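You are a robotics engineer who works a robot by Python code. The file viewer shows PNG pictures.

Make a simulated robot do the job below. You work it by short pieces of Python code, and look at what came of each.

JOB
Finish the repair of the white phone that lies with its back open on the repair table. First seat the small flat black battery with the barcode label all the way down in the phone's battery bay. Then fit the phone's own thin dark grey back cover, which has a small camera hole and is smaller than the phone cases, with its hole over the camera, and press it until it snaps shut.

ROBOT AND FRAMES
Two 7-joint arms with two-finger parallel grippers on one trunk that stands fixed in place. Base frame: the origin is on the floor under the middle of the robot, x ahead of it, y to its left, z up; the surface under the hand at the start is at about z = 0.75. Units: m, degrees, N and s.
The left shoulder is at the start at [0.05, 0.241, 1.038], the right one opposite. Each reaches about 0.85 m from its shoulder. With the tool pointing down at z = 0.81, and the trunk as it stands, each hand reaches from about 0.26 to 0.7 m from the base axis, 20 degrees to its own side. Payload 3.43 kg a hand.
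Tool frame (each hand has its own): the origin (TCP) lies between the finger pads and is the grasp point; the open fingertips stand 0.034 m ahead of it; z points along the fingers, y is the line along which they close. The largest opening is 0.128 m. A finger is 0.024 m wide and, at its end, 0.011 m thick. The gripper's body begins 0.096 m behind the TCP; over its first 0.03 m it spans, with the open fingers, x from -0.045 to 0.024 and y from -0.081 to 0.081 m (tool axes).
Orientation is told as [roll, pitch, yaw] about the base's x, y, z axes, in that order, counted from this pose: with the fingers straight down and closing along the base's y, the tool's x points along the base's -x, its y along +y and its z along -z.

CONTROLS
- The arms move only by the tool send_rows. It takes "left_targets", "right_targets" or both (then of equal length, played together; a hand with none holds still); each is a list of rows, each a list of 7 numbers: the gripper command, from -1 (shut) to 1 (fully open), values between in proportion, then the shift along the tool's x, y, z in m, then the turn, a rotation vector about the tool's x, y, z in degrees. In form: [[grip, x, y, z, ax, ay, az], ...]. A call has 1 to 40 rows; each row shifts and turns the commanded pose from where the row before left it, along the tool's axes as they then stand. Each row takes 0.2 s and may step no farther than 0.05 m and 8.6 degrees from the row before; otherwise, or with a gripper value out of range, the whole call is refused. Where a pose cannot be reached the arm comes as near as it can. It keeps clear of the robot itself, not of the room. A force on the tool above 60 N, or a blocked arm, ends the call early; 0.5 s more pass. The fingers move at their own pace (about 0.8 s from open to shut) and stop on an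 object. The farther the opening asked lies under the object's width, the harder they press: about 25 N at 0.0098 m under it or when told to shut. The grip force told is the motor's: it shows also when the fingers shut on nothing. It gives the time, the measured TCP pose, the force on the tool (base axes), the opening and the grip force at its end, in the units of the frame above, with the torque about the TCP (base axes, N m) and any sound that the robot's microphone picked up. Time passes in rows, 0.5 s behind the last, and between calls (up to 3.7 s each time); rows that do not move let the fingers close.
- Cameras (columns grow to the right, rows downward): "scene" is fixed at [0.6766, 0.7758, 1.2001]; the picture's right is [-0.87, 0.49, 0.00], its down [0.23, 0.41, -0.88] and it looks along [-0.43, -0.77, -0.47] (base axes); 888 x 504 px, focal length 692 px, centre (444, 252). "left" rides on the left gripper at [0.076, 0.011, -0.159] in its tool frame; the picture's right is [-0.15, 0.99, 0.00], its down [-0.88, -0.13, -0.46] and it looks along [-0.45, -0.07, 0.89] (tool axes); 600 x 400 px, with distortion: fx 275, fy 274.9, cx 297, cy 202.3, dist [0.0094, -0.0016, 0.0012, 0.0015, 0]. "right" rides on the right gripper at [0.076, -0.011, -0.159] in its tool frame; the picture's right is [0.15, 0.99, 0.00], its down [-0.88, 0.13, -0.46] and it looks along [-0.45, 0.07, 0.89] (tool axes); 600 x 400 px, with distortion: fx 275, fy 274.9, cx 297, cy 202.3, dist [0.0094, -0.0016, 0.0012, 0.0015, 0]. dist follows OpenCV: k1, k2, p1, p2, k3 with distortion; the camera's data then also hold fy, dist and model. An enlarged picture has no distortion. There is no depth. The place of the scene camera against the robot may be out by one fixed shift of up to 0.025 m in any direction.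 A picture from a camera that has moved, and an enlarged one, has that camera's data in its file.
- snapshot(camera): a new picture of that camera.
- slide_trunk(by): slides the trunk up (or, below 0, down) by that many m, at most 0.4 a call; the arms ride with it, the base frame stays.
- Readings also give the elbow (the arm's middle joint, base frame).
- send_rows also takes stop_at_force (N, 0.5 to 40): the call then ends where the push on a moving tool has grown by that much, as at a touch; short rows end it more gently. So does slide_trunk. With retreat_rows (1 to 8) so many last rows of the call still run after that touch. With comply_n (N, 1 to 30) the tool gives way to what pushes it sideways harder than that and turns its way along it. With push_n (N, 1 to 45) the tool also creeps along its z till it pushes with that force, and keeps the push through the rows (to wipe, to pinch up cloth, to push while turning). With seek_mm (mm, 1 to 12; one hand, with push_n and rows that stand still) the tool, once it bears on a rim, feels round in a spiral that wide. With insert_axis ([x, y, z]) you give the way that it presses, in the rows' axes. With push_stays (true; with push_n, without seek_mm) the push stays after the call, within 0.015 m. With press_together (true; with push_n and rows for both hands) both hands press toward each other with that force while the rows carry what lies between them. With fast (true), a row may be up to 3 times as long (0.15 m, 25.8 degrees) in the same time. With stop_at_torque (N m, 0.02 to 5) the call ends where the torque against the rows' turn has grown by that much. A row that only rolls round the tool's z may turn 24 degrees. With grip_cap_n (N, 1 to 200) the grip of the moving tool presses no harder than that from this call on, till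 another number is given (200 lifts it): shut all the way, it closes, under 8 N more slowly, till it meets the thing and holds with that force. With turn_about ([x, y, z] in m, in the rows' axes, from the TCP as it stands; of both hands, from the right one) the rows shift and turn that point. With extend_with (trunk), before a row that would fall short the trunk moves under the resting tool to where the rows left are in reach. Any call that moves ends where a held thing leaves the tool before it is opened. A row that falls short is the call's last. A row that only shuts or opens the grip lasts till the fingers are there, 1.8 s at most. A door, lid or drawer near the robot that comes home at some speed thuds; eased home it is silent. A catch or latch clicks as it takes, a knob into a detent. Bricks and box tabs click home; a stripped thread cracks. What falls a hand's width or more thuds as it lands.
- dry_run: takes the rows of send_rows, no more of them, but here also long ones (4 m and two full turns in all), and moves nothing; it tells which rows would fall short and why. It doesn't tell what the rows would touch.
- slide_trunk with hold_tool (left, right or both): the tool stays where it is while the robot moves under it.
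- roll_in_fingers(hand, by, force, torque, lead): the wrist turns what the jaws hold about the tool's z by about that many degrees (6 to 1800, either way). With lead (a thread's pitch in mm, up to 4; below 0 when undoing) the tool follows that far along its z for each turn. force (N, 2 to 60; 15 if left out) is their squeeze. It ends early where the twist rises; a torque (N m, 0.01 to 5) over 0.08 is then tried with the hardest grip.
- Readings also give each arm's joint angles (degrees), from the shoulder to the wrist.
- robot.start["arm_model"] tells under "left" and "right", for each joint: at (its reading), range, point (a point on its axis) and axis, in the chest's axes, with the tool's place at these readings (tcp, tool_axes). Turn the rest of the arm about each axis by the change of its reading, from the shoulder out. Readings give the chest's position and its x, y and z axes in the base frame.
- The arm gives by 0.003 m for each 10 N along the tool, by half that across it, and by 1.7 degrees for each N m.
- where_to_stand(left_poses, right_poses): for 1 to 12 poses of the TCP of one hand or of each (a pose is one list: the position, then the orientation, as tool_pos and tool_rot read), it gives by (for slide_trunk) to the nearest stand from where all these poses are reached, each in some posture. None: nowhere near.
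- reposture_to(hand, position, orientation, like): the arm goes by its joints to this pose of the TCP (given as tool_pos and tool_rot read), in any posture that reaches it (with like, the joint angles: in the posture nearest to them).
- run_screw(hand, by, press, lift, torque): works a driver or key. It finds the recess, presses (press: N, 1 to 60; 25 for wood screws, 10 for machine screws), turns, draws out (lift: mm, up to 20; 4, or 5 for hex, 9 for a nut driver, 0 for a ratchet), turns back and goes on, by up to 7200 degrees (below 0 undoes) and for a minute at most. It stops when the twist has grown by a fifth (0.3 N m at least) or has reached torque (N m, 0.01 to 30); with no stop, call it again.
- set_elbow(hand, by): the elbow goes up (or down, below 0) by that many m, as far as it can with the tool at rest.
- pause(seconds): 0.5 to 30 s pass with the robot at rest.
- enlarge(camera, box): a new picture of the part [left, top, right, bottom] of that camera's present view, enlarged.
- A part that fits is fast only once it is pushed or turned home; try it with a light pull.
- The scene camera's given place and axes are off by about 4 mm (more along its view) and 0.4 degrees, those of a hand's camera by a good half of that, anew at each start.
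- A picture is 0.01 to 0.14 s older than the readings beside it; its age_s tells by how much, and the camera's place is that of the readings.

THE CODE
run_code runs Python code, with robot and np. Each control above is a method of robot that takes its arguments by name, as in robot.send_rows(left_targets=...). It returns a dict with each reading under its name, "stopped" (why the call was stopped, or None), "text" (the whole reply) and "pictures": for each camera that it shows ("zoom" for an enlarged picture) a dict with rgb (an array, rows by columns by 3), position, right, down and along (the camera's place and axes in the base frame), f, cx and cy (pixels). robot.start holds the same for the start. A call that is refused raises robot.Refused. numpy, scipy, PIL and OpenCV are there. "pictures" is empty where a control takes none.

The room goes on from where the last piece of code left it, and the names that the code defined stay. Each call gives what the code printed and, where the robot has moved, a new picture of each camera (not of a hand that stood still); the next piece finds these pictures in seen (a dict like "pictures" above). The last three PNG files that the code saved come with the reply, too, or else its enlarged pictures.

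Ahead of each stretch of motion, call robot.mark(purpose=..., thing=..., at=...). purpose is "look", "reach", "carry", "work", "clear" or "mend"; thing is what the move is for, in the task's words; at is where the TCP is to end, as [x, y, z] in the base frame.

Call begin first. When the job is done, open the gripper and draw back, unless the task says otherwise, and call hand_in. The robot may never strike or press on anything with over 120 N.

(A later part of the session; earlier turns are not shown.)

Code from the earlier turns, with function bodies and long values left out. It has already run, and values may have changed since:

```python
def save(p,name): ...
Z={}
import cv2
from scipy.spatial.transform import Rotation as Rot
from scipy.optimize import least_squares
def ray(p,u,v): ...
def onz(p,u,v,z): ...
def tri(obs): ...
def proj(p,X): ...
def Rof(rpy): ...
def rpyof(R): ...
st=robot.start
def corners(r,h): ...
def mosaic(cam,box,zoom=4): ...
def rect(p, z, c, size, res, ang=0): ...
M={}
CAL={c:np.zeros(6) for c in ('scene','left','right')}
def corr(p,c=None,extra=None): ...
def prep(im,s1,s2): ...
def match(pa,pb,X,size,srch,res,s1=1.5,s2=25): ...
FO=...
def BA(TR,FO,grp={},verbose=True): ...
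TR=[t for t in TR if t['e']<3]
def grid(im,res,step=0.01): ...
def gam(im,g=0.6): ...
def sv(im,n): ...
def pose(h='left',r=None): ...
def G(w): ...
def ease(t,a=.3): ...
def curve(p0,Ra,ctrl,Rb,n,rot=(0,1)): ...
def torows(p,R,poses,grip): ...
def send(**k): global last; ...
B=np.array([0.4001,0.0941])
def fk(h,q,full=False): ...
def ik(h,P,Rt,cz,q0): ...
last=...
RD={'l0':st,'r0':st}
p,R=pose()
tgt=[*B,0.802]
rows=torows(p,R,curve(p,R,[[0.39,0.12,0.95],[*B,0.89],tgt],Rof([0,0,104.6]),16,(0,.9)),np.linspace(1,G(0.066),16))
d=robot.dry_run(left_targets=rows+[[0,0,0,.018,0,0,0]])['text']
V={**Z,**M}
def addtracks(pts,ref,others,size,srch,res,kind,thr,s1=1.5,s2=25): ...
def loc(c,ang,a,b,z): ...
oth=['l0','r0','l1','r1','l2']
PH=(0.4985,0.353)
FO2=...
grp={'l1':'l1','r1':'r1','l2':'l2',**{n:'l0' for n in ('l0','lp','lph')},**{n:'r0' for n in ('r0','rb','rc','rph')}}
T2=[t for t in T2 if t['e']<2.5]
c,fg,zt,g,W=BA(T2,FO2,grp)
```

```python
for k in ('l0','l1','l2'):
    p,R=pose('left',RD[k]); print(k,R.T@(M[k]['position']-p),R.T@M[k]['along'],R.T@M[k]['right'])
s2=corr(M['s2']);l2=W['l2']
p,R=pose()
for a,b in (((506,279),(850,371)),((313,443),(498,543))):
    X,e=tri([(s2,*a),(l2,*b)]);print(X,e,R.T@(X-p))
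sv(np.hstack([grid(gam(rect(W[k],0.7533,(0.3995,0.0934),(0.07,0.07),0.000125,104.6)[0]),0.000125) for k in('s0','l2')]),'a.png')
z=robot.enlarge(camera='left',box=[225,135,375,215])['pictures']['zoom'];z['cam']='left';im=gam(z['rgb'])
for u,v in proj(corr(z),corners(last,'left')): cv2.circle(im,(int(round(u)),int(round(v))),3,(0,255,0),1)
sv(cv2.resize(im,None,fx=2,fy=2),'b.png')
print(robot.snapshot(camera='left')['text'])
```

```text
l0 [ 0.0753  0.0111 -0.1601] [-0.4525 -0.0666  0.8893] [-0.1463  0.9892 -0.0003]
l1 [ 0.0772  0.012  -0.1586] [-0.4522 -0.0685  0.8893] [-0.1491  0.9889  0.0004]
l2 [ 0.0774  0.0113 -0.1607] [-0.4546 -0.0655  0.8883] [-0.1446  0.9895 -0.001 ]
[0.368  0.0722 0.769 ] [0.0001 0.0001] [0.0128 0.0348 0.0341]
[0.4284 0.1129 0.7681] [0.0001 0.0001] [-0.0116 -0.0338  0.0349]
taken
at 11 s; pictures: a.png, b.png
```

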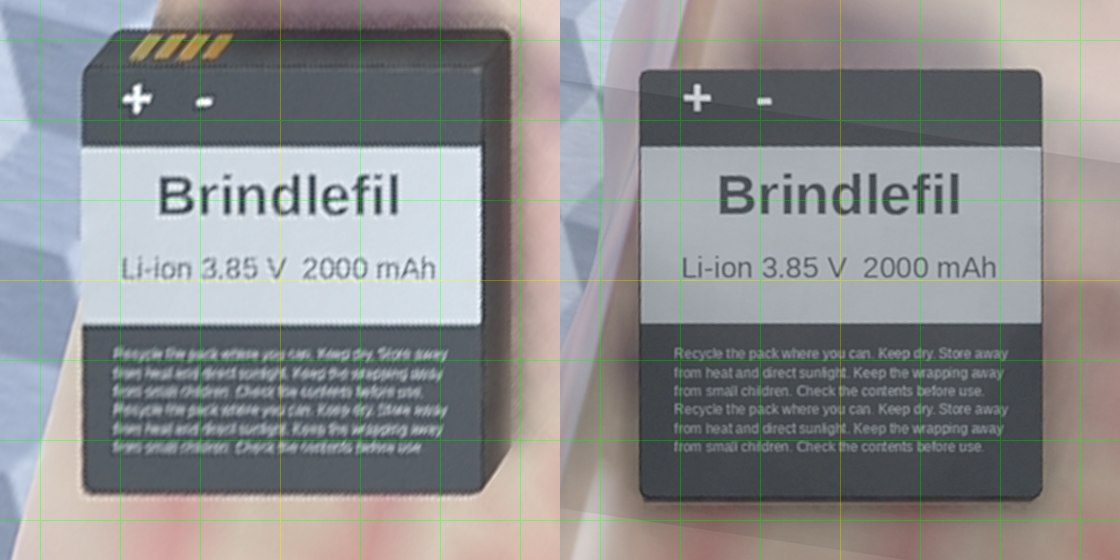

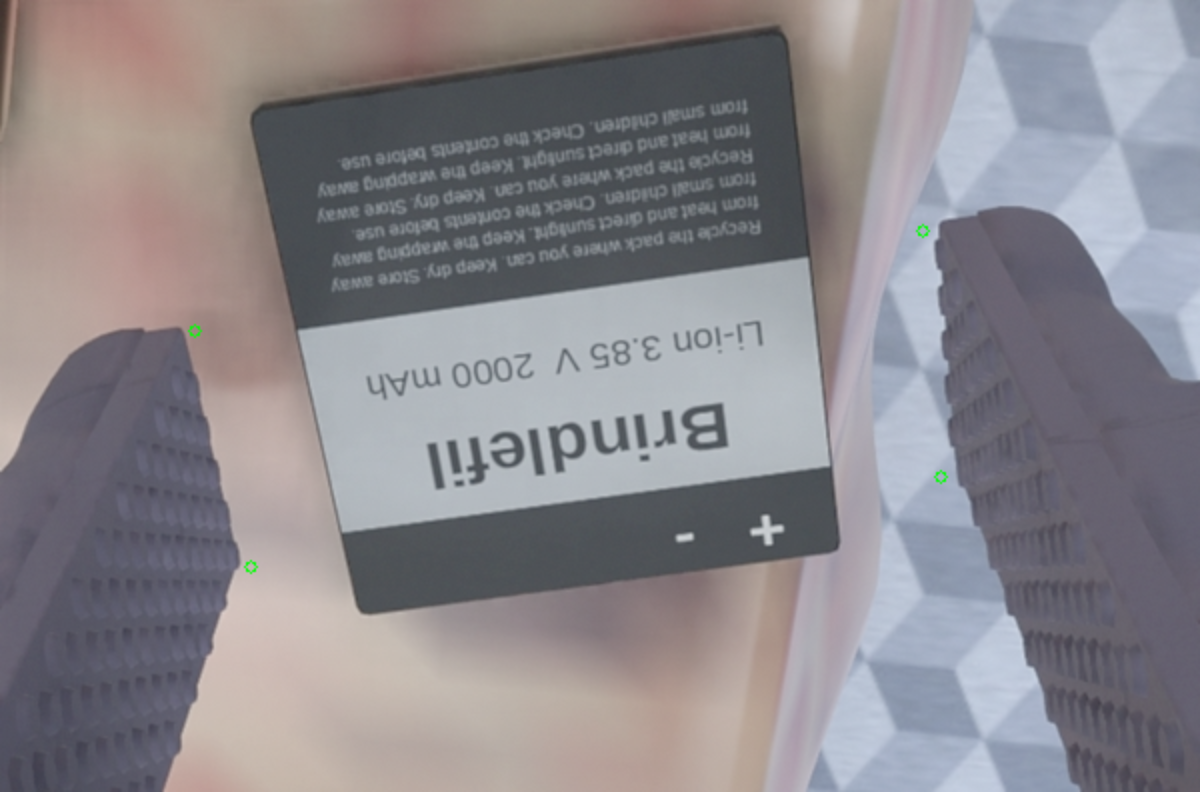

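```python
def rel(d,n,grip,drpy=(0,0,0),**k):
    p,R=pose(); Rb=Rof(np.array(last['left_tool_rot'])+drpy)
    return send(left_targets=torows(p,R,curve(p,R,[p+np.array(d)],Rb,n),grip),**k)
r=rel([0.0014,0.0008,-0.0180],5,G(0.060),(0,0,0.15),stop_at_force=4)
M['l3']=mosaic('left',[130,60,400,270],4);RD['l3']=dict(last)
M['s3']=mosaic('scene',[300,246,448,330],6);RD['s3']=dict(last)
sv(gam(M['s3']['rgb']),'a.png');sv(gam(M['l3']['rgb']),'b.png')
```

```text
{'stopped': None, 't': 12.0, 'left_tool_pos': [0.4015, 0.0947, 0.7845], 'left_tool_rot': [0.1, -0.1, 104.4], 'left_wrist_force': [0.6, -0.1, -0.6], 'left_ft_torque': [-0.01, 0.01, -0.01], 'left_opening': 0.0599, 'left_finger_force': 0.0, 'left_joint angles': [119.8, 20.8, -128.0, 110.1, -69.1, 58.2, -1.8]}
{"left joints allow a turn about the tool's z of": [170.0, -190.0]}
at 12 s; pictures: scene, left, a.png, b.png
```

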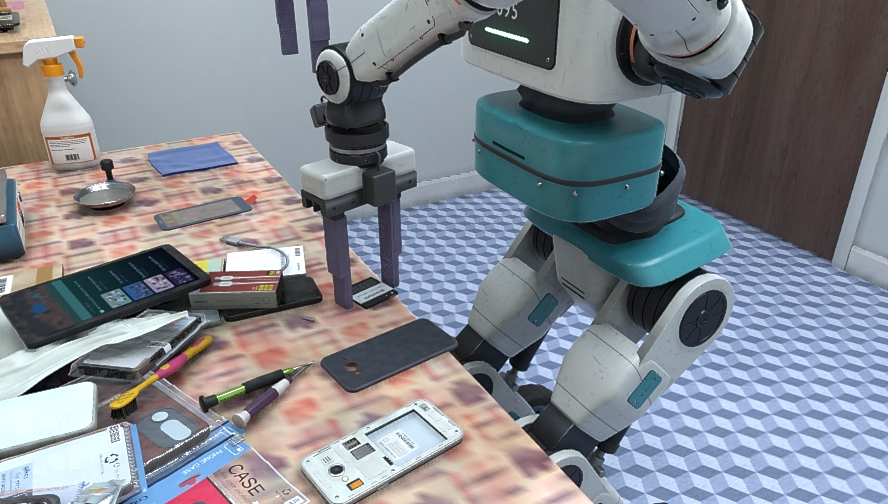

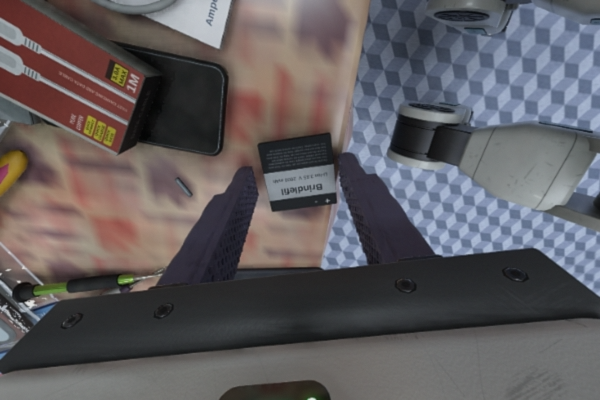

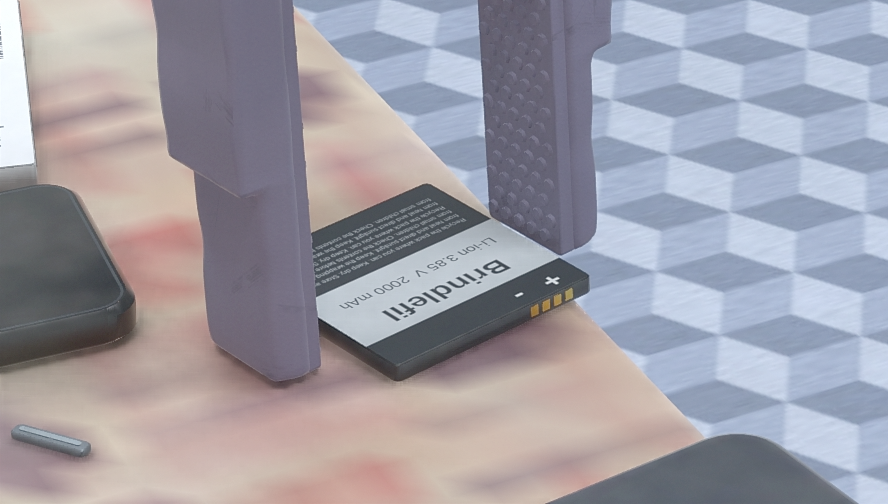

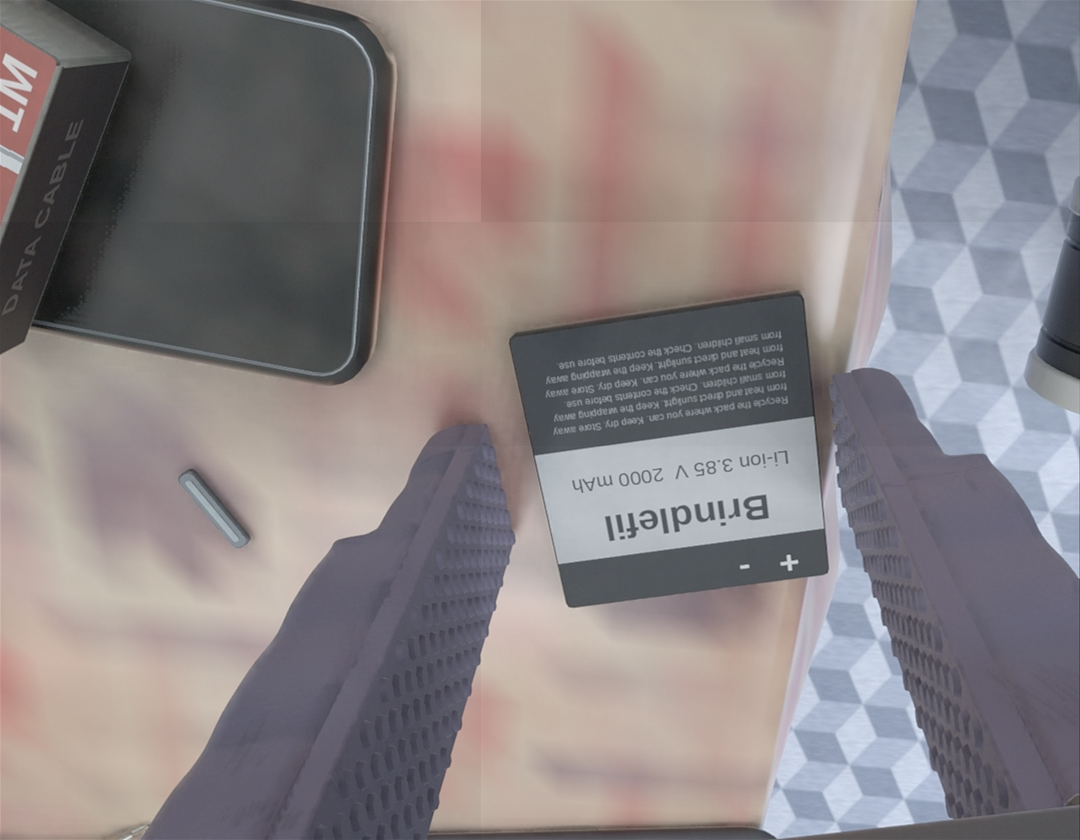

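```python
V={**Z,**M}
LM=[t for t in T2 if (t['kind']=='table' or t.get('name','x')[0] in 'BP')]
def localize(k,LM,verbose=True):
    ex=np.zeros(6)
    for it in range(2):
        q=corr(M[k],extra=ex);obs=[]
        for t in LM:
            X=t['Xs'];uv=proj(q,X)[0];H,Wd=q['rgb'].shape[:2]
            if not(20<uv[0]<Wd-20 and 20<uv[1]<H-20): continue
            ref='l2' if 'l2' in t['obs'] else 's0'
            Xr=onz(W[ref],*t['obs'][ref],X[2])
            m=match(W[ref],q,Xr,0.028,0.004,0.0004,1.5,12) if t['kind']=='table' else match(W[ref],q,Xr,0.01,0.003,0.00012,2,12)
            if m and m[1]>(0.9 if t['kind']=='table' else .7): obs.append((X,m[0],0.0002 if t['kind']=='table' else 0.00006))
        def f(e):
            q=corr(M[k],extra=e);r=[e/np.array([.001]*3+[.002]*3)]
            for X,uv,s in obs:
                o,d=ray(q,*uv);r.append(np.cross(X-o,d)/s)
            return np.concatenate(r)
        s=least_squares(f,ex,loss='soft_l1',x_scale=1e-3);ex=s.x
    if verbose: print(k,len(obs),ex[:3]*1e3,np.degrees(ex[3:]),'rms',np.sqrt(np.mean(s.fun**2)))
    W[k]=corr(M[k],extra=ex);return W[k]
l3=localize('l3',LM);s3=corr(M['s3'])
X,e=tri([(s3,321,369),(l3,514,541)]);print(X,e)
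print(l3['position']-W['l2']['position'])
```

```text
l3 10 [ 0.6869  0.5147 -0.4402] [-0.031   0.1108  0.0464] rms 1.5027514667328237
[0.4284 0.1138 0.7497] [0. 0.]
[ 0.0034  0.0023 -0.019 ]
at 12 s; pictures: none, as the robot has not moved
```

```python
CMD=[np.array([0.4015,0.0949,0.784]),Rof([0,0,104.6])]
def go(ctrl,rpy,n,grip,rot=(0,1),hold=0,dry=False,**k):
    Rb=Rof(rpy) if rpy is not None else CMD[1]
    ps=curve(CMD[0],CMD[1],ctrl,Rb,n,rot); ps+=[ps[-1]]*hold
    return play(ps,grip,dry,**k)
def play(ps,grip,dry=False,**k):
    rows=torows(CMD[0],CMD[1],ps,grip)
    if dry:
        d=robot.dry_run(left_targets=rows)['text'];print(d)
        assert d.startswith('every')
    r=send(left_targets=rows,**k)
    CMD[:]=ps[-1] if not r['stopped'] and 'push_n' not in k else pose()
    return r
r=go([CMD[0]+[-0.0012,-0.0004,0.0007]],None,1,-1,hold=4,grip_cap_n=15)
M['l4']=mosaic('left',[130,60,400,270],4);RD['l4']=dict(last)
M['s4']=mosaic('scene',[300,246,448,330],6)
sv(gam(M['s4']['rgb']),'a.png');sv(gam(M['l4']['rgb']),'b.png')
```

```text
{'stopped': None, 't': 13.1, 'left_tool_pos': [0.3991, 0.0946, 0.7837], 'left_tool_rot': [-0.1, 0.0, 104.6], 'left_wrist_force': [0.5, -1.1, -0.9], 'left_ft_torque': [0.01, 0.01, 0.01], 'left_opening': 0.0494, 'left_finger_force': 14.2, 'left_joint angles': [120.0, 20.9, -128.1, 110.9, -69.6, 57.7, -1.0]}
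{'left_mean force': [0.07, 0.18, 0.3], 'right_mean force': [0.21, -0.22, 0.36], "left joints allow a turn about the tool's z of": [170.0, -190.0]}
at 13 s; pictures: scene, left, a.png, b.png
```

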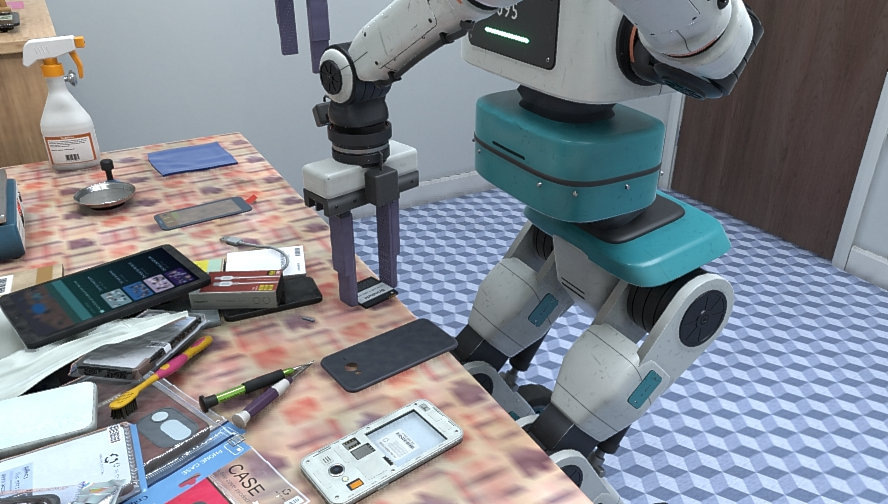

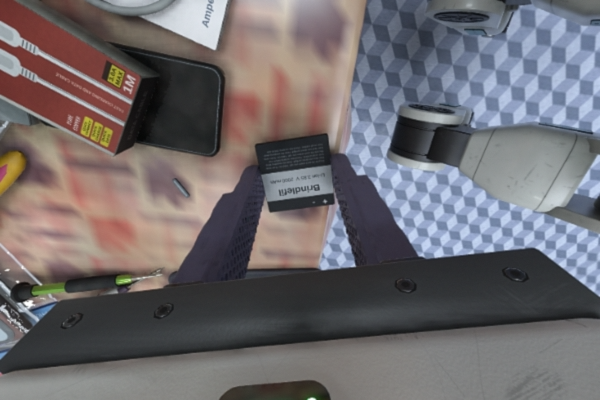

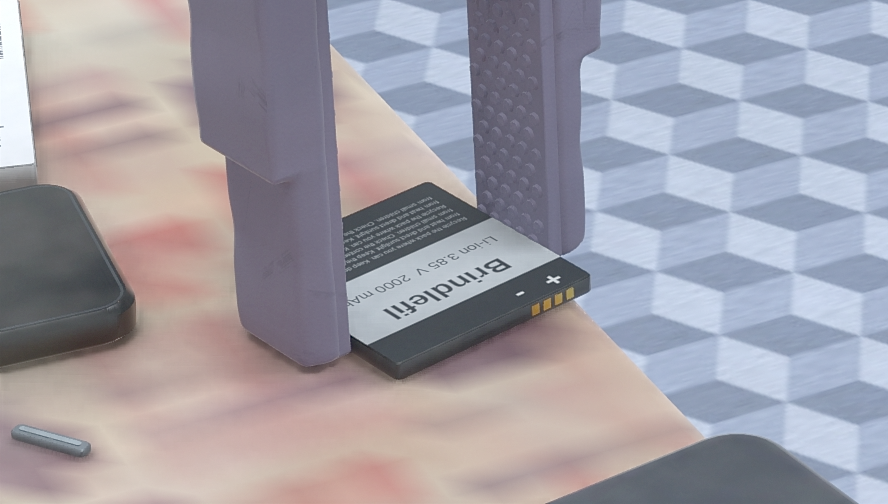

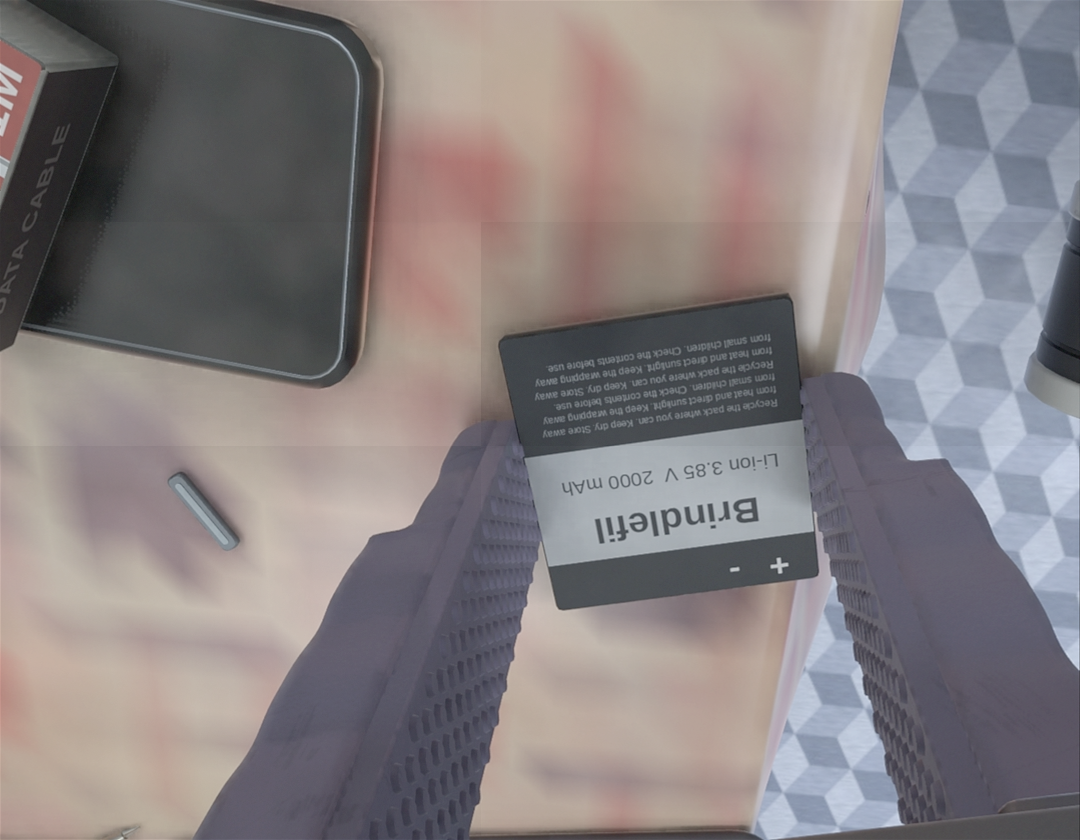

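```python
pc=loc((0.47485,0.34835),9.3,0.027,0.014,0.757)
sv(np.hstack([grid(rect(W[k],0.7572,pc[:2],(0.03,0.03),0.00007,9.3)[0],0.00007,0.005) for k in('s0','l0','l1','r0')]),'a.png')
z=robot.enlarge(camera='scene',box=[370,440,420,470])['pictures']['zoom'];sv(z['rgb'],'b.png')
sv(np.hstack([grid(rect(W[k],0.7572,(0.47485,0.34835),(0.08,0.08),0.00014,9.3)[0],0.00014) for k in('s0','l0','l1')]),'c.png')
```

```text
at 13 s; pictures: a.png, b.png, c.png
```

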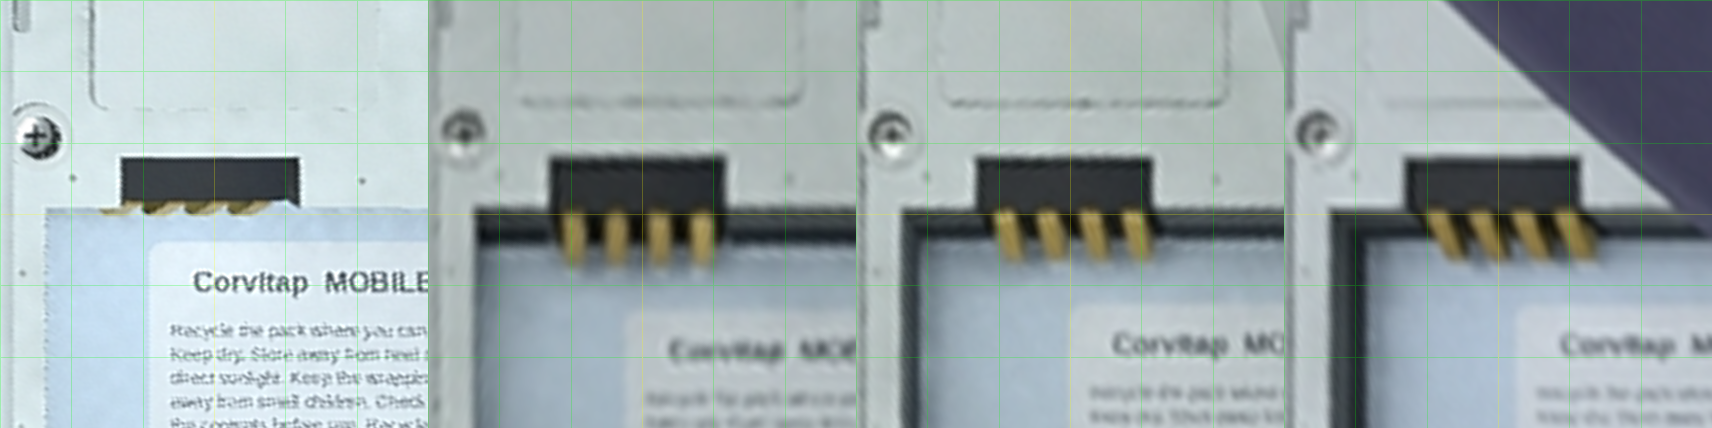

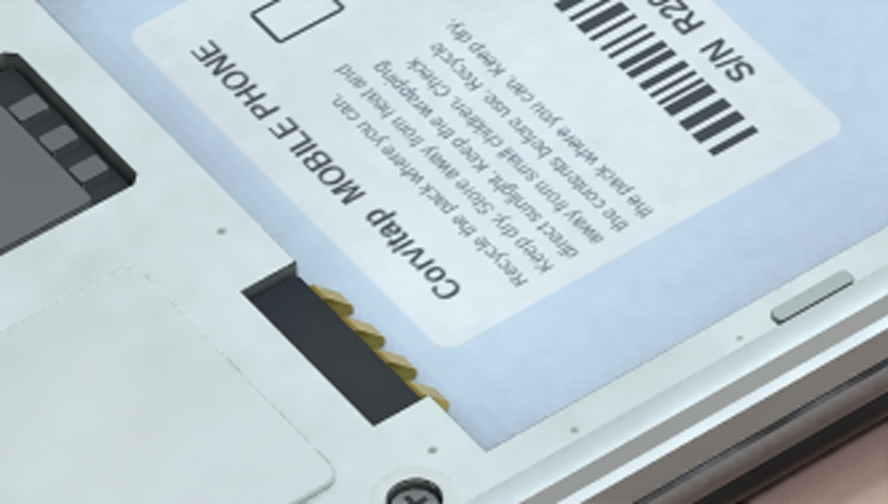

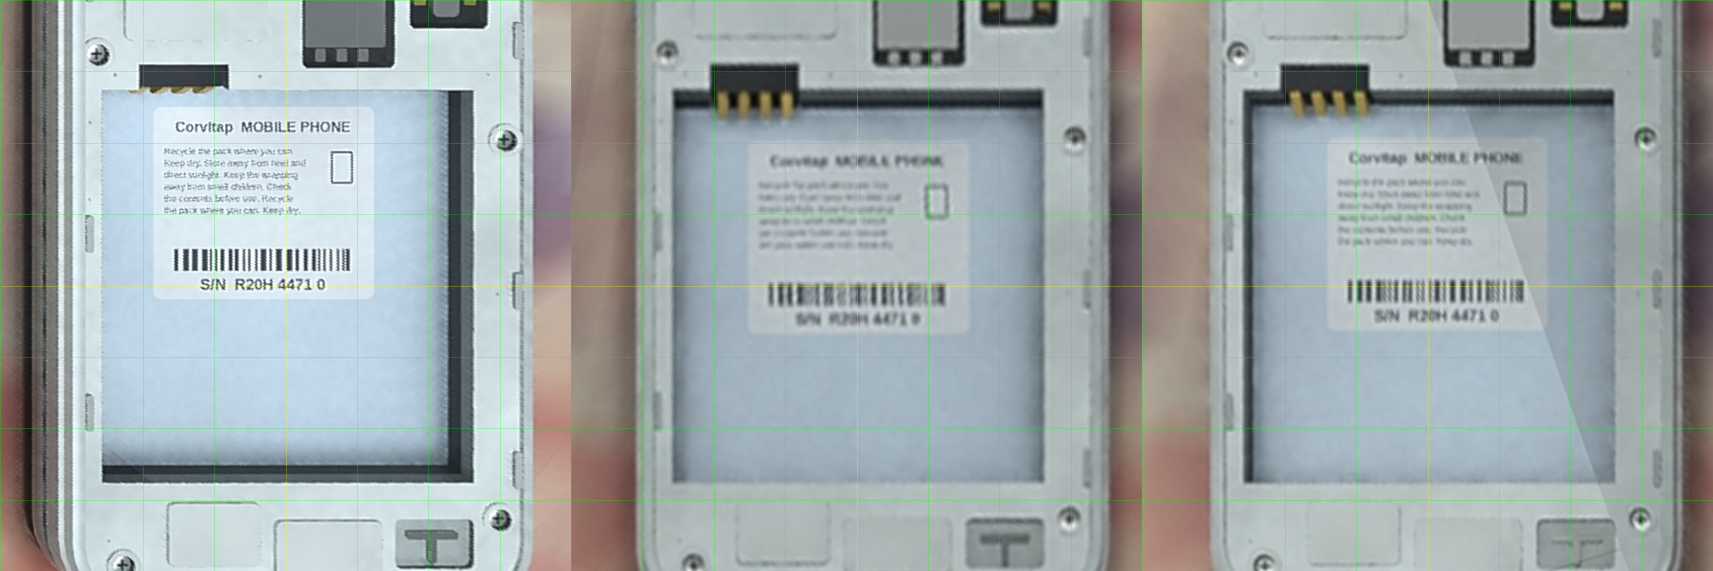

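```python
BAY=loc((0.47485,0.34835),9.3,-0.0002,-0.00033,0.7572)
robot.mark(purpose='carry',thing='small flat black battery',at=[float(BAY[0]),float(BAY[1]),0.792])
p=CMD[0]
r=go([p+[0,0,0.06],[BAY[0],BAY[1],0.86],[BAY[0],BAY[1],0.83],[BAY[0],BAY[1],0.798]],[0,0,9.3],20,-1,rot=(.05,.9),dry=True)
M['l5']=mosaic('left',[180,70,420,275],5);RD['l5']=dict(last)
M['s5']=mosaic('scene',[290,370,490,504],6)
sv(gam(M['s5']['rgb'],.8),'a.png');sv(gam(M['l5']['rgb'],.8),'b.png')
```

```text
every row is in reach
{'stopped': 'stopped in row 9 (left hand): the held thing left the tool; the commanded pose is now the measured one', 't': 15.3, 'left_tool_pos': [0.4313, 0.2121, 0.8379], 'left_tool_rot': [0.1, 0.0, 68.5], 'left_wrist_force': [-0.3, 0.5, 0.2], 'left_ft_torque': [0.0, -0.02, -0.01], 'left_opening': 0.0318, 'left_finger_force': 0.0, 'left_joint angles': [123.8, 42.5, -126.4, 109.7, -70.1, 71.7, -55.5]}
{"left joints allow a turn about the tool's z of": [120.0, -230.0], 'stopped in row 9 (left hand)': 'the held thing left the tool; the commanded pose is now the measured one'}
at 16 s; pictures: scene, left, a.png, b.png
```

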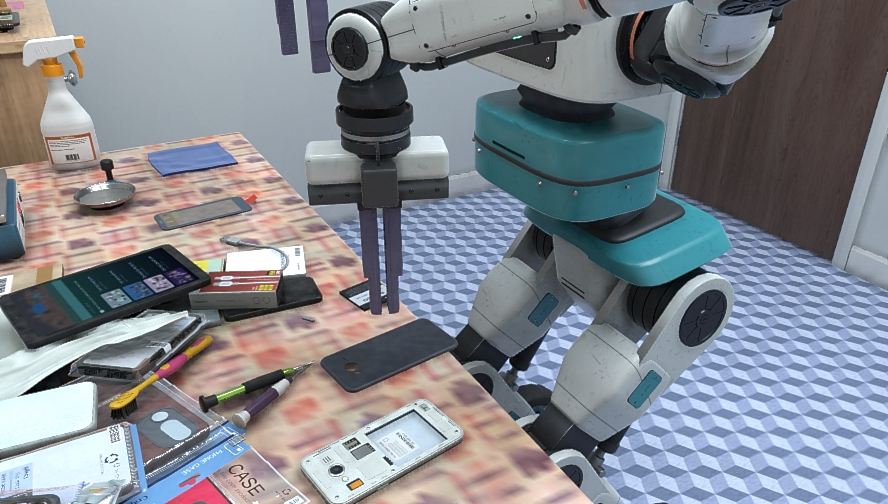

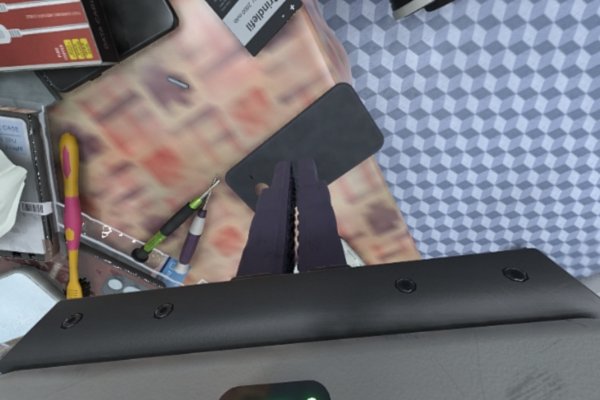

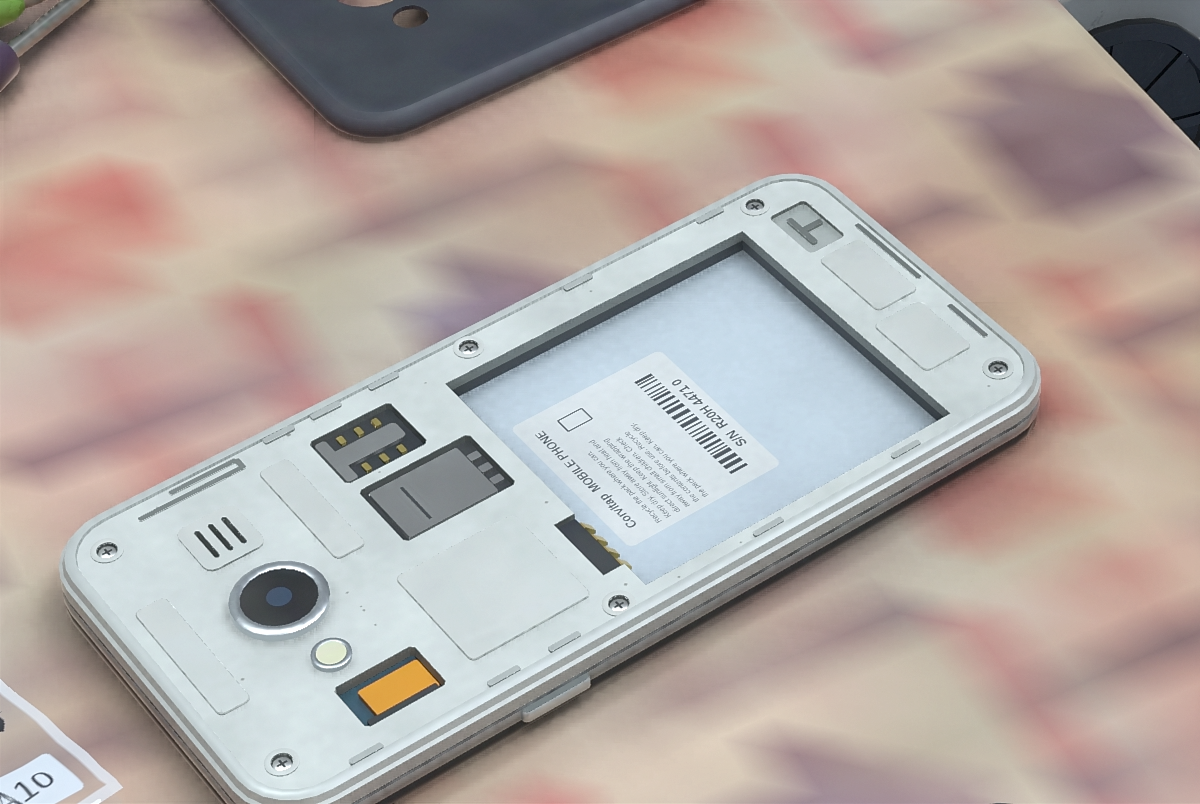

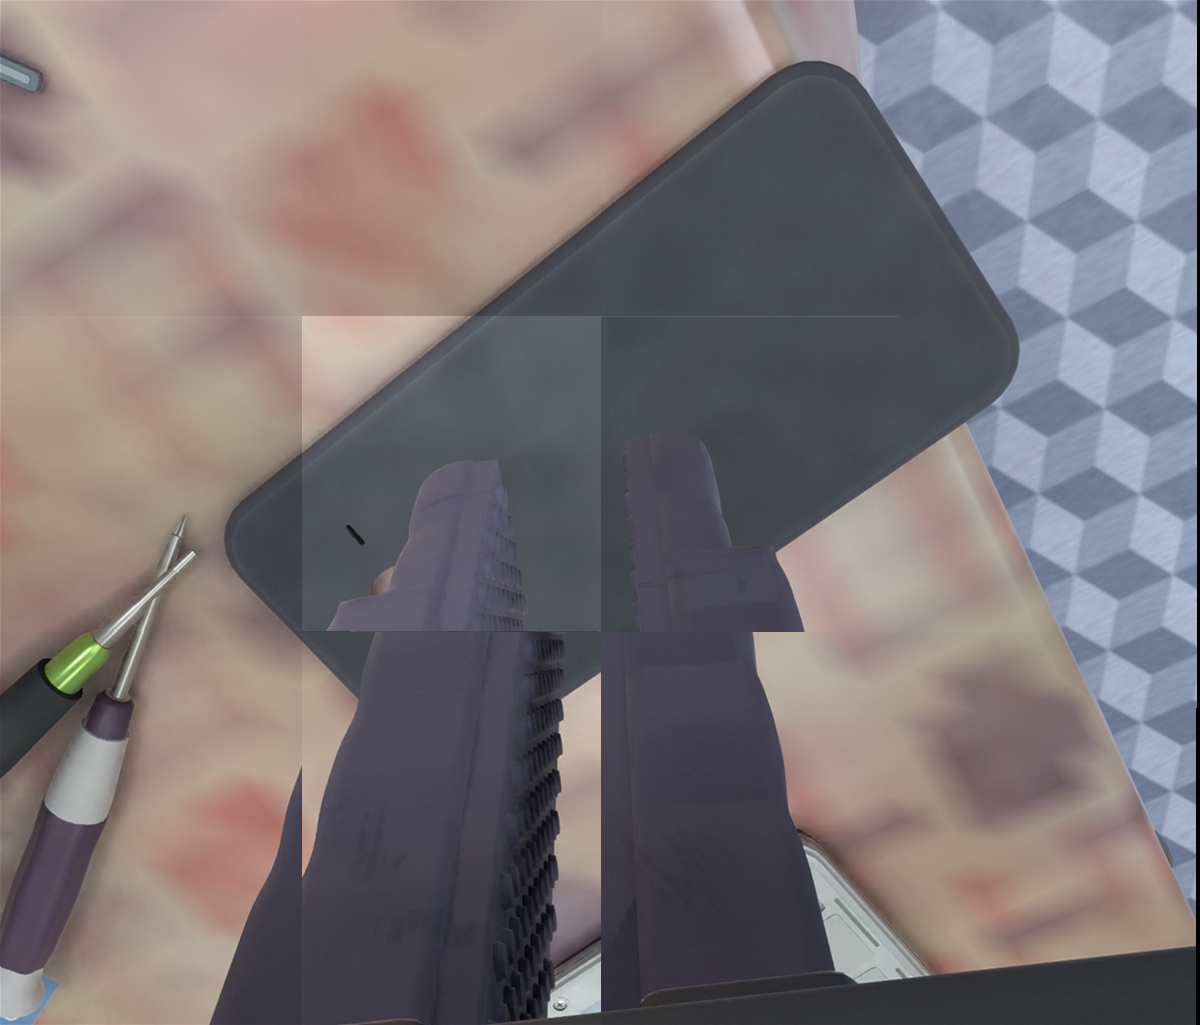

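```python
print(r['text'])
M['s5']=mosaic('scene',[300,246,448,330],6)
M['l5']=mosaic('left',[160,0,420,260],5);RD['l5']=dict(last)
M['r5']=mosaic('right',[440,150,540,216],6)
sv(gam(M['s5']['rgb']),'a.png')
sv(np.hstack([grid(gam(rect(q,0.7533,(0.3995,0.0934),(0.09,0.09),0.00016,104.6)[0]),0.00016) for q in(corr(M['s5']),corr(M['l5']),corr(M['r5'],extra=g['r1']))]),'b.png')
z=robot.enlarge(camera='left',box=[255,145,335,215])['pictures']['zoom'];sv(cv2.resize(gam(z['rgb']),None,fx=2,fy=2),'c.png')
```

```text
t: 15.3
left_tool_pos: [0.4313, 0.2121, 0.8379]
left_tool_rot: [0.1, 0.0, 68.5]
left_wrist_force: [-0.3, 0.5, 0.2]
left_ft_torque: [0.0, -0.02, -0.01]
left_opening: 0.0318
left_finger_force: 0.0
left_joint angles: [123.8, 42.5, -126.4, 109.7, -70.1, 71.7, -55.5]
left_elbow: [0.2538, 0.4389, 1.1616]
right_tool_pos: [0.3522, -0.2197, 0.9993]
right_tool_rot: [0.0, -0.1, 0.0]
right_wrist_force: [-0.4, 0.1, 0.4]
right_ft_torque: [-0.04, 0.0, -0.05]
right_opening: 0.1279
right_finger_force: 0.0
right_joint angles: [118.8, 52.7, -84.9, 115.1, -61.3, 107.0, -112.4]
right_elbow: [0.2292, -0.4736, 1.1415]
left joints allow a turn about the tool's z of: [120.0, -230.0]
trunk travel left (down, up): [-0.21, 0.191]
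chest position: [-0.0014, 0.0003, 1.0381]
chest axes: [[1.0, 0.0001, 0.0001], [-0.0001, 1.0, 0.0], [-0.0001, 0.0, 1.0]]
stopped in row 9 (left hand): the held thing left the tool; the commanded pose is now the measured one
at 16 s; pictures: a.png, b.png, c.png
```

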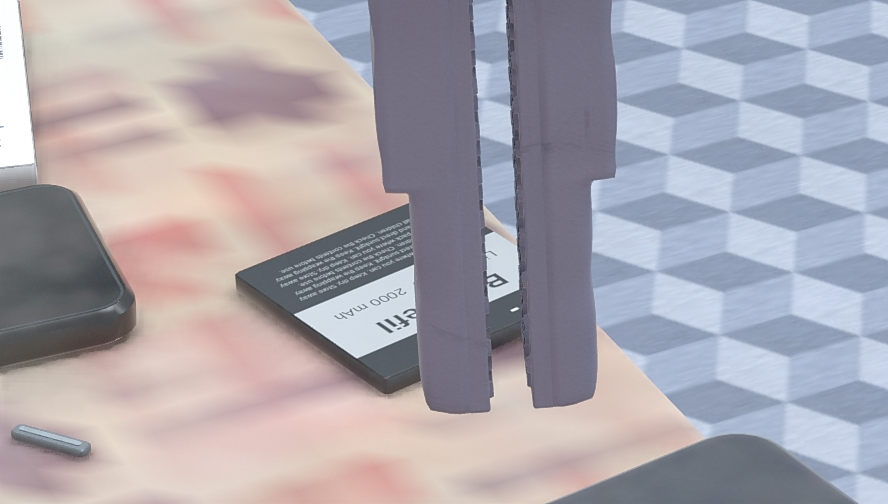

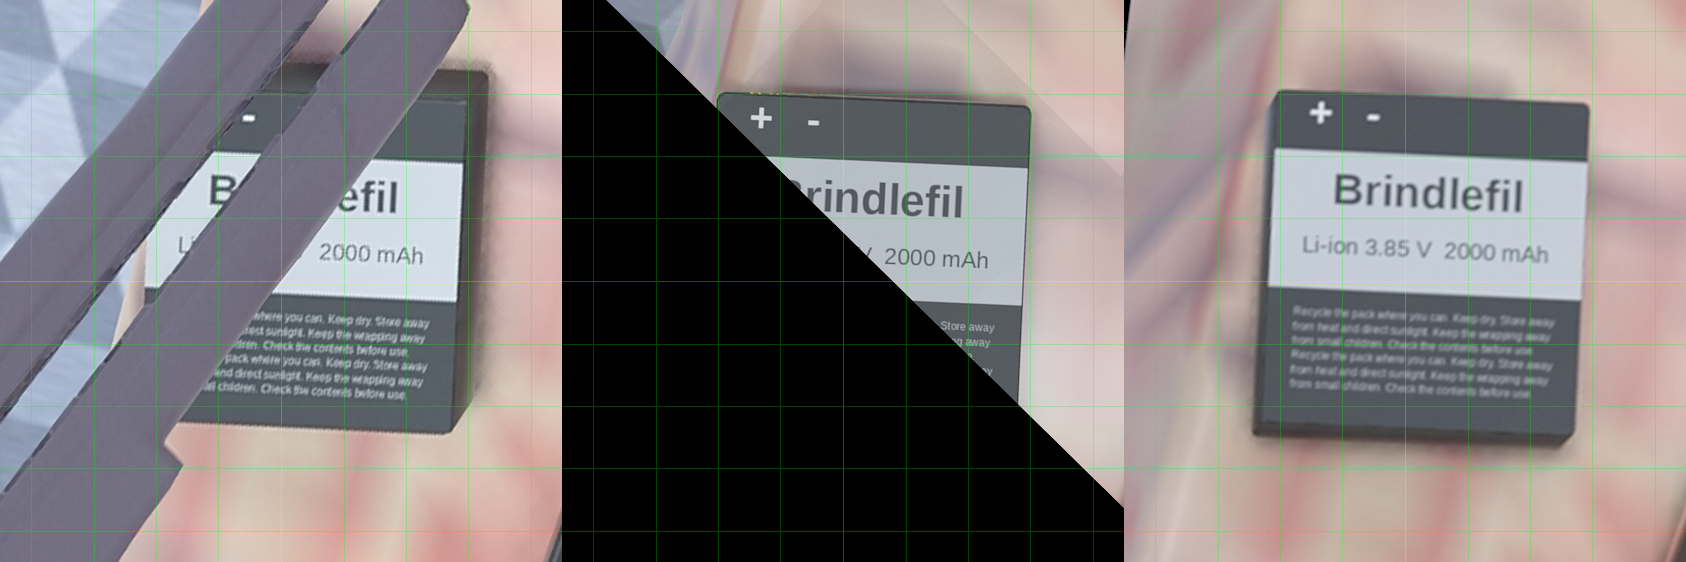

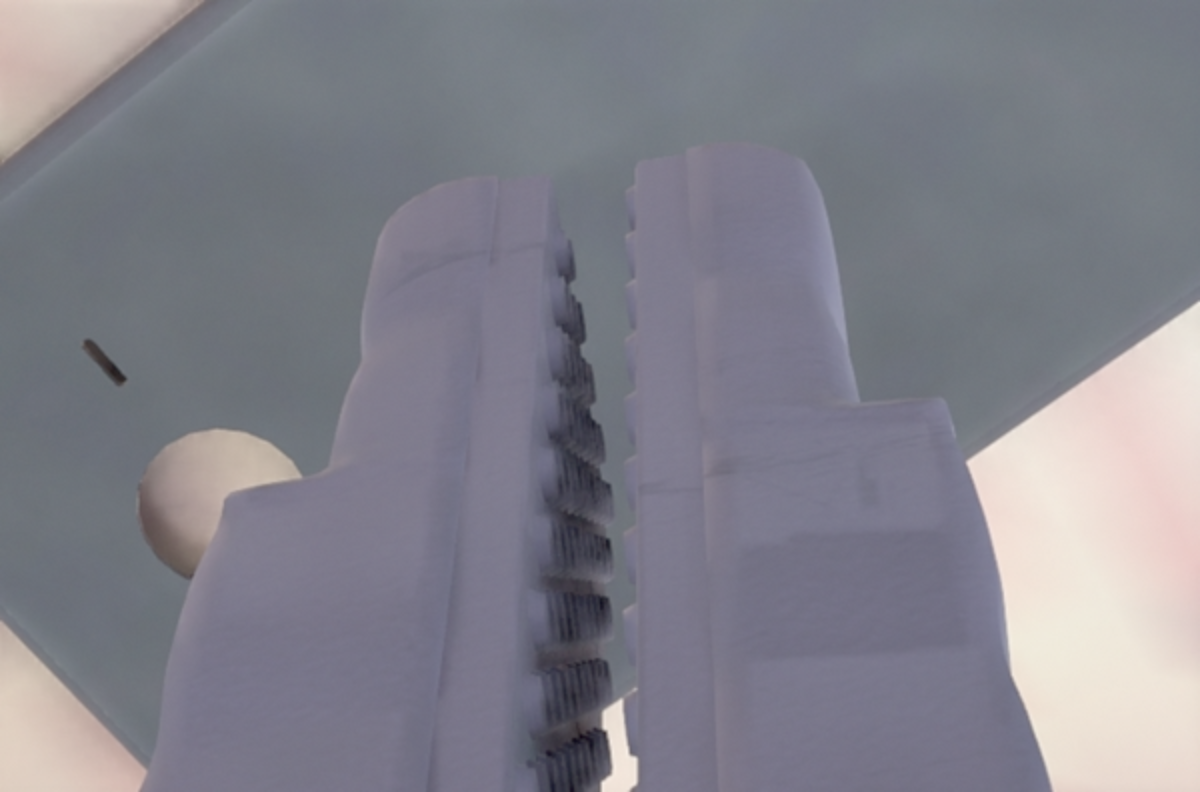

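```python
B2=loc((0.3995,0.0934),104.6,0.0028,-0.0034,0.7533);print(B2)
robot.mark(purpose='mend',thing='small flat black battery',at=[float(B2[0]),float(B2[1]),0.783])
gr=np.minimum(np.linspace(G(0.03),G(0.11),11),G(0.064))
r=go([[B2[0],B2[1]+0.01,0.84],[B2[0],B2[1],0.825],[B2[0],B2[1],0.793]],[0,0,102.2],11,gr,rot=(0,.85),grip_cap_n=200)
M['l6']=mosaic('left',[130,60,400,270],4);RD['l6']=dict(last)
M['s6']=mosaic('scene',[300,246,448,330],6)
LT=[t for t in LM if t.get('name','x')[0]!='B']
l6=localize('l6',LT)
sv(gam(M['s6']['rgb']),'a.png')
sv(np.hstack([grid(gam(rect(q,0.7533,B2[:2],(0.09,0.09),0.00016,102.2)[0]),0.00016) for q in(corr(M['s6']),l6)]),'b.png')
# camera mount in the true tool frame, from the l2 stop
pt2=np.array([0.3982,0.09255,0.7685+0.034]);Rt2=pose('left',RD['l2'])[1]
def axes(q): return np.stack([q['right'],q['down'],q['along']],1)
TC=Rt2.T@(W['l2']['position']-pt2)
AC=Rot.from_matrix([pose('left',RD[k])[1].T@axes(W[k]) for k in('l0','l1','l2','l3','l6')]).mean().as_matrix()
def toolof(q):
    R=axes(q)@AC.T;return q['position']-R@TC,R
for k in('l2','l3','l6'):
    p,R=toolof(W[k]);print(k,p+R@[0,0,.034],rpyof(R))
```

```text
[0.4021 0.097  0.7533]
{'stopped': None, 't': 19.0, 'left_tool_pos': [0.4028, 0.0972, 0.7923], 'left_tool_rot': [0.1, 0.0, 102.2], 'left_wrist_force': [-0.1, -0.1, 0.4], 'left_ft_torque': [0.03, 0.0, -0.03], 'left_opening': 0.062, 'left_finger_force': 0.2, 'left_joint angles': [119.8, 22.0, -126.8, 110.4, -69.5, 59.6, -4.2]}
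{"left joints allow a turn about the tool's z of": [170.0, -190.0]}
l6 4 [ 0.1778  0.7873 -0.3345] [-0.0444  0.0089  0.0326] rms 0.5086036076348949
l2 [0.3978 0.0928 0.7686] [  0.1677  -0.1933 104.4656]
l3 [0.4009 0.0948 0.7495] [  0.2201  -0.1051 104.5206]
l6 [0.4018 0.0964 0.7572] [ -0.0086   0.0343 102.2058]
at 19 s; pictures: scene, left, a.png, b.png
```

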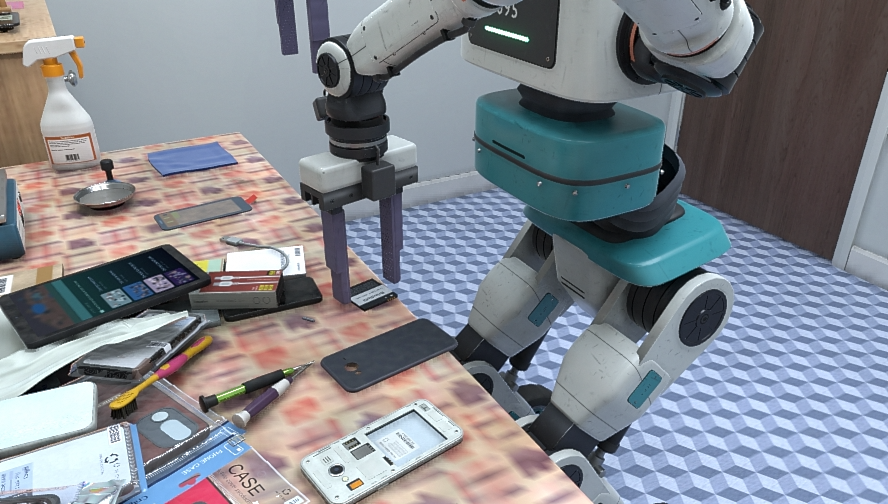

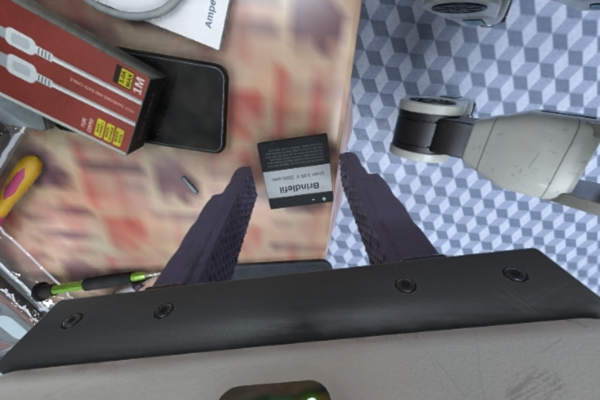

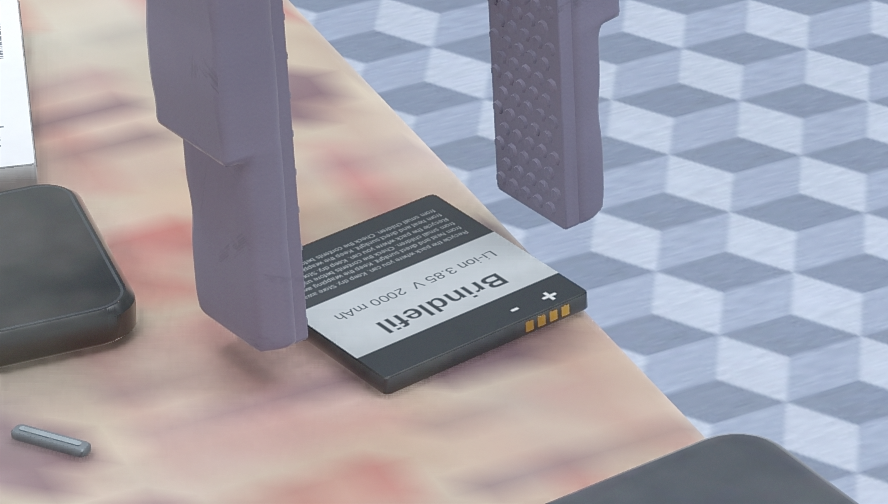

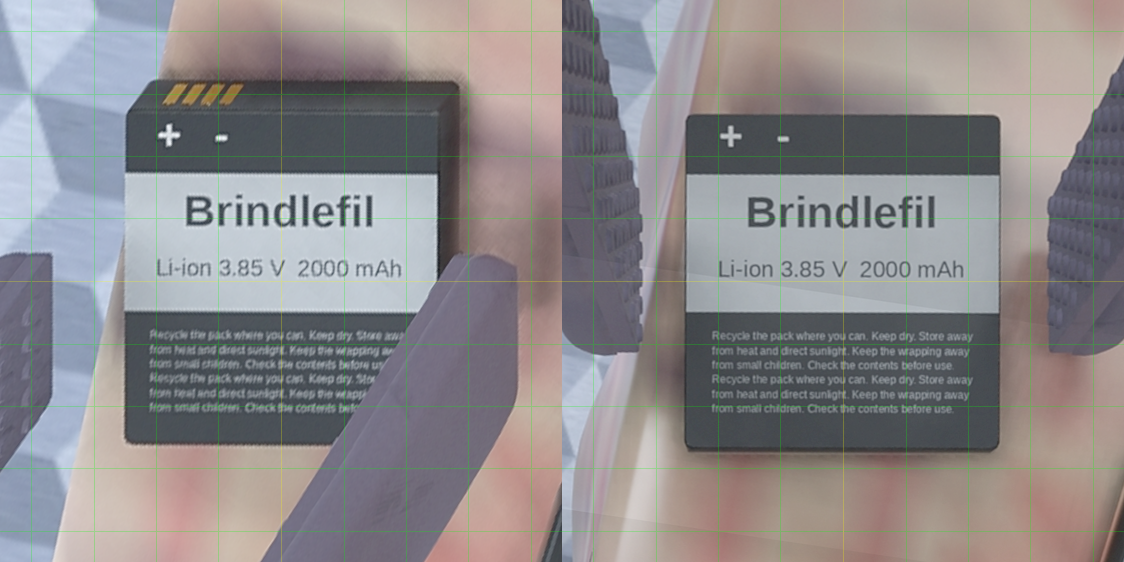

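```python
ps=[(CMD[0]+[0,0.0004,-d],CMD[1]) for d in (0.003,0.0055,0.007,0.008,0.0088,0.0096,0.0104,0.0112,0.012,0.0128)]
r=play(ps,G(0.056),stop_at_force=3)
M['l7']=mosaic('left',[130,60,400,270],4);RD['l7']=dict(last)
M['s7']=mosaic('scene',[300,246,448,330],6)
l7=localize('l7',LT);p,R=toolof(l7);print(p+R@[0,0,.034],rpyof(R))
sv(gam(M['s7']['rgb']),'a.png');sv(gam(M['l7']['rgb']),'b.png')
```

```text
{'stopped': "stopped in row 6 (left hand): the force on the tool changed by as much as was asked; the commanded pose now lies on the row's line, as far along as the tool got", 't': 20.7, 'left_tool_pos': [0.4018, 0.0986, 0.7835], 'left_tool_rot': [0.1, 0.0, 102.2], 'left_wrist_force': [-0.6, 0.1, 0.4], 'left_ft_torque': [-0.02, 0.05, -0.03], 'left_opening': 0.0563, 'left_finger_force': 0.1, 'left_joint angles': [119.0, 22.0, -127.4, 110.6, -70.6, 58.7, -3.7]}
{"left joints allow a turn about the tool's z of": [170.0, -190.0], 'stopped in row 6 (left hand)': "the force on the tool changed by as much as was asked; the commanded pose now lies on the row's line, as far along as the tool got"}
l7 3 [ 0.0763  0.4798 -0.0596] [-0.0274  0.0051  0.0396] rms 0.21017292230395723
[0.4008 0.0979 0.7492] [ -0.0143   0.0381 102.149 ]
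at 21 s; pictures: scene, left, a.png, b.png
```

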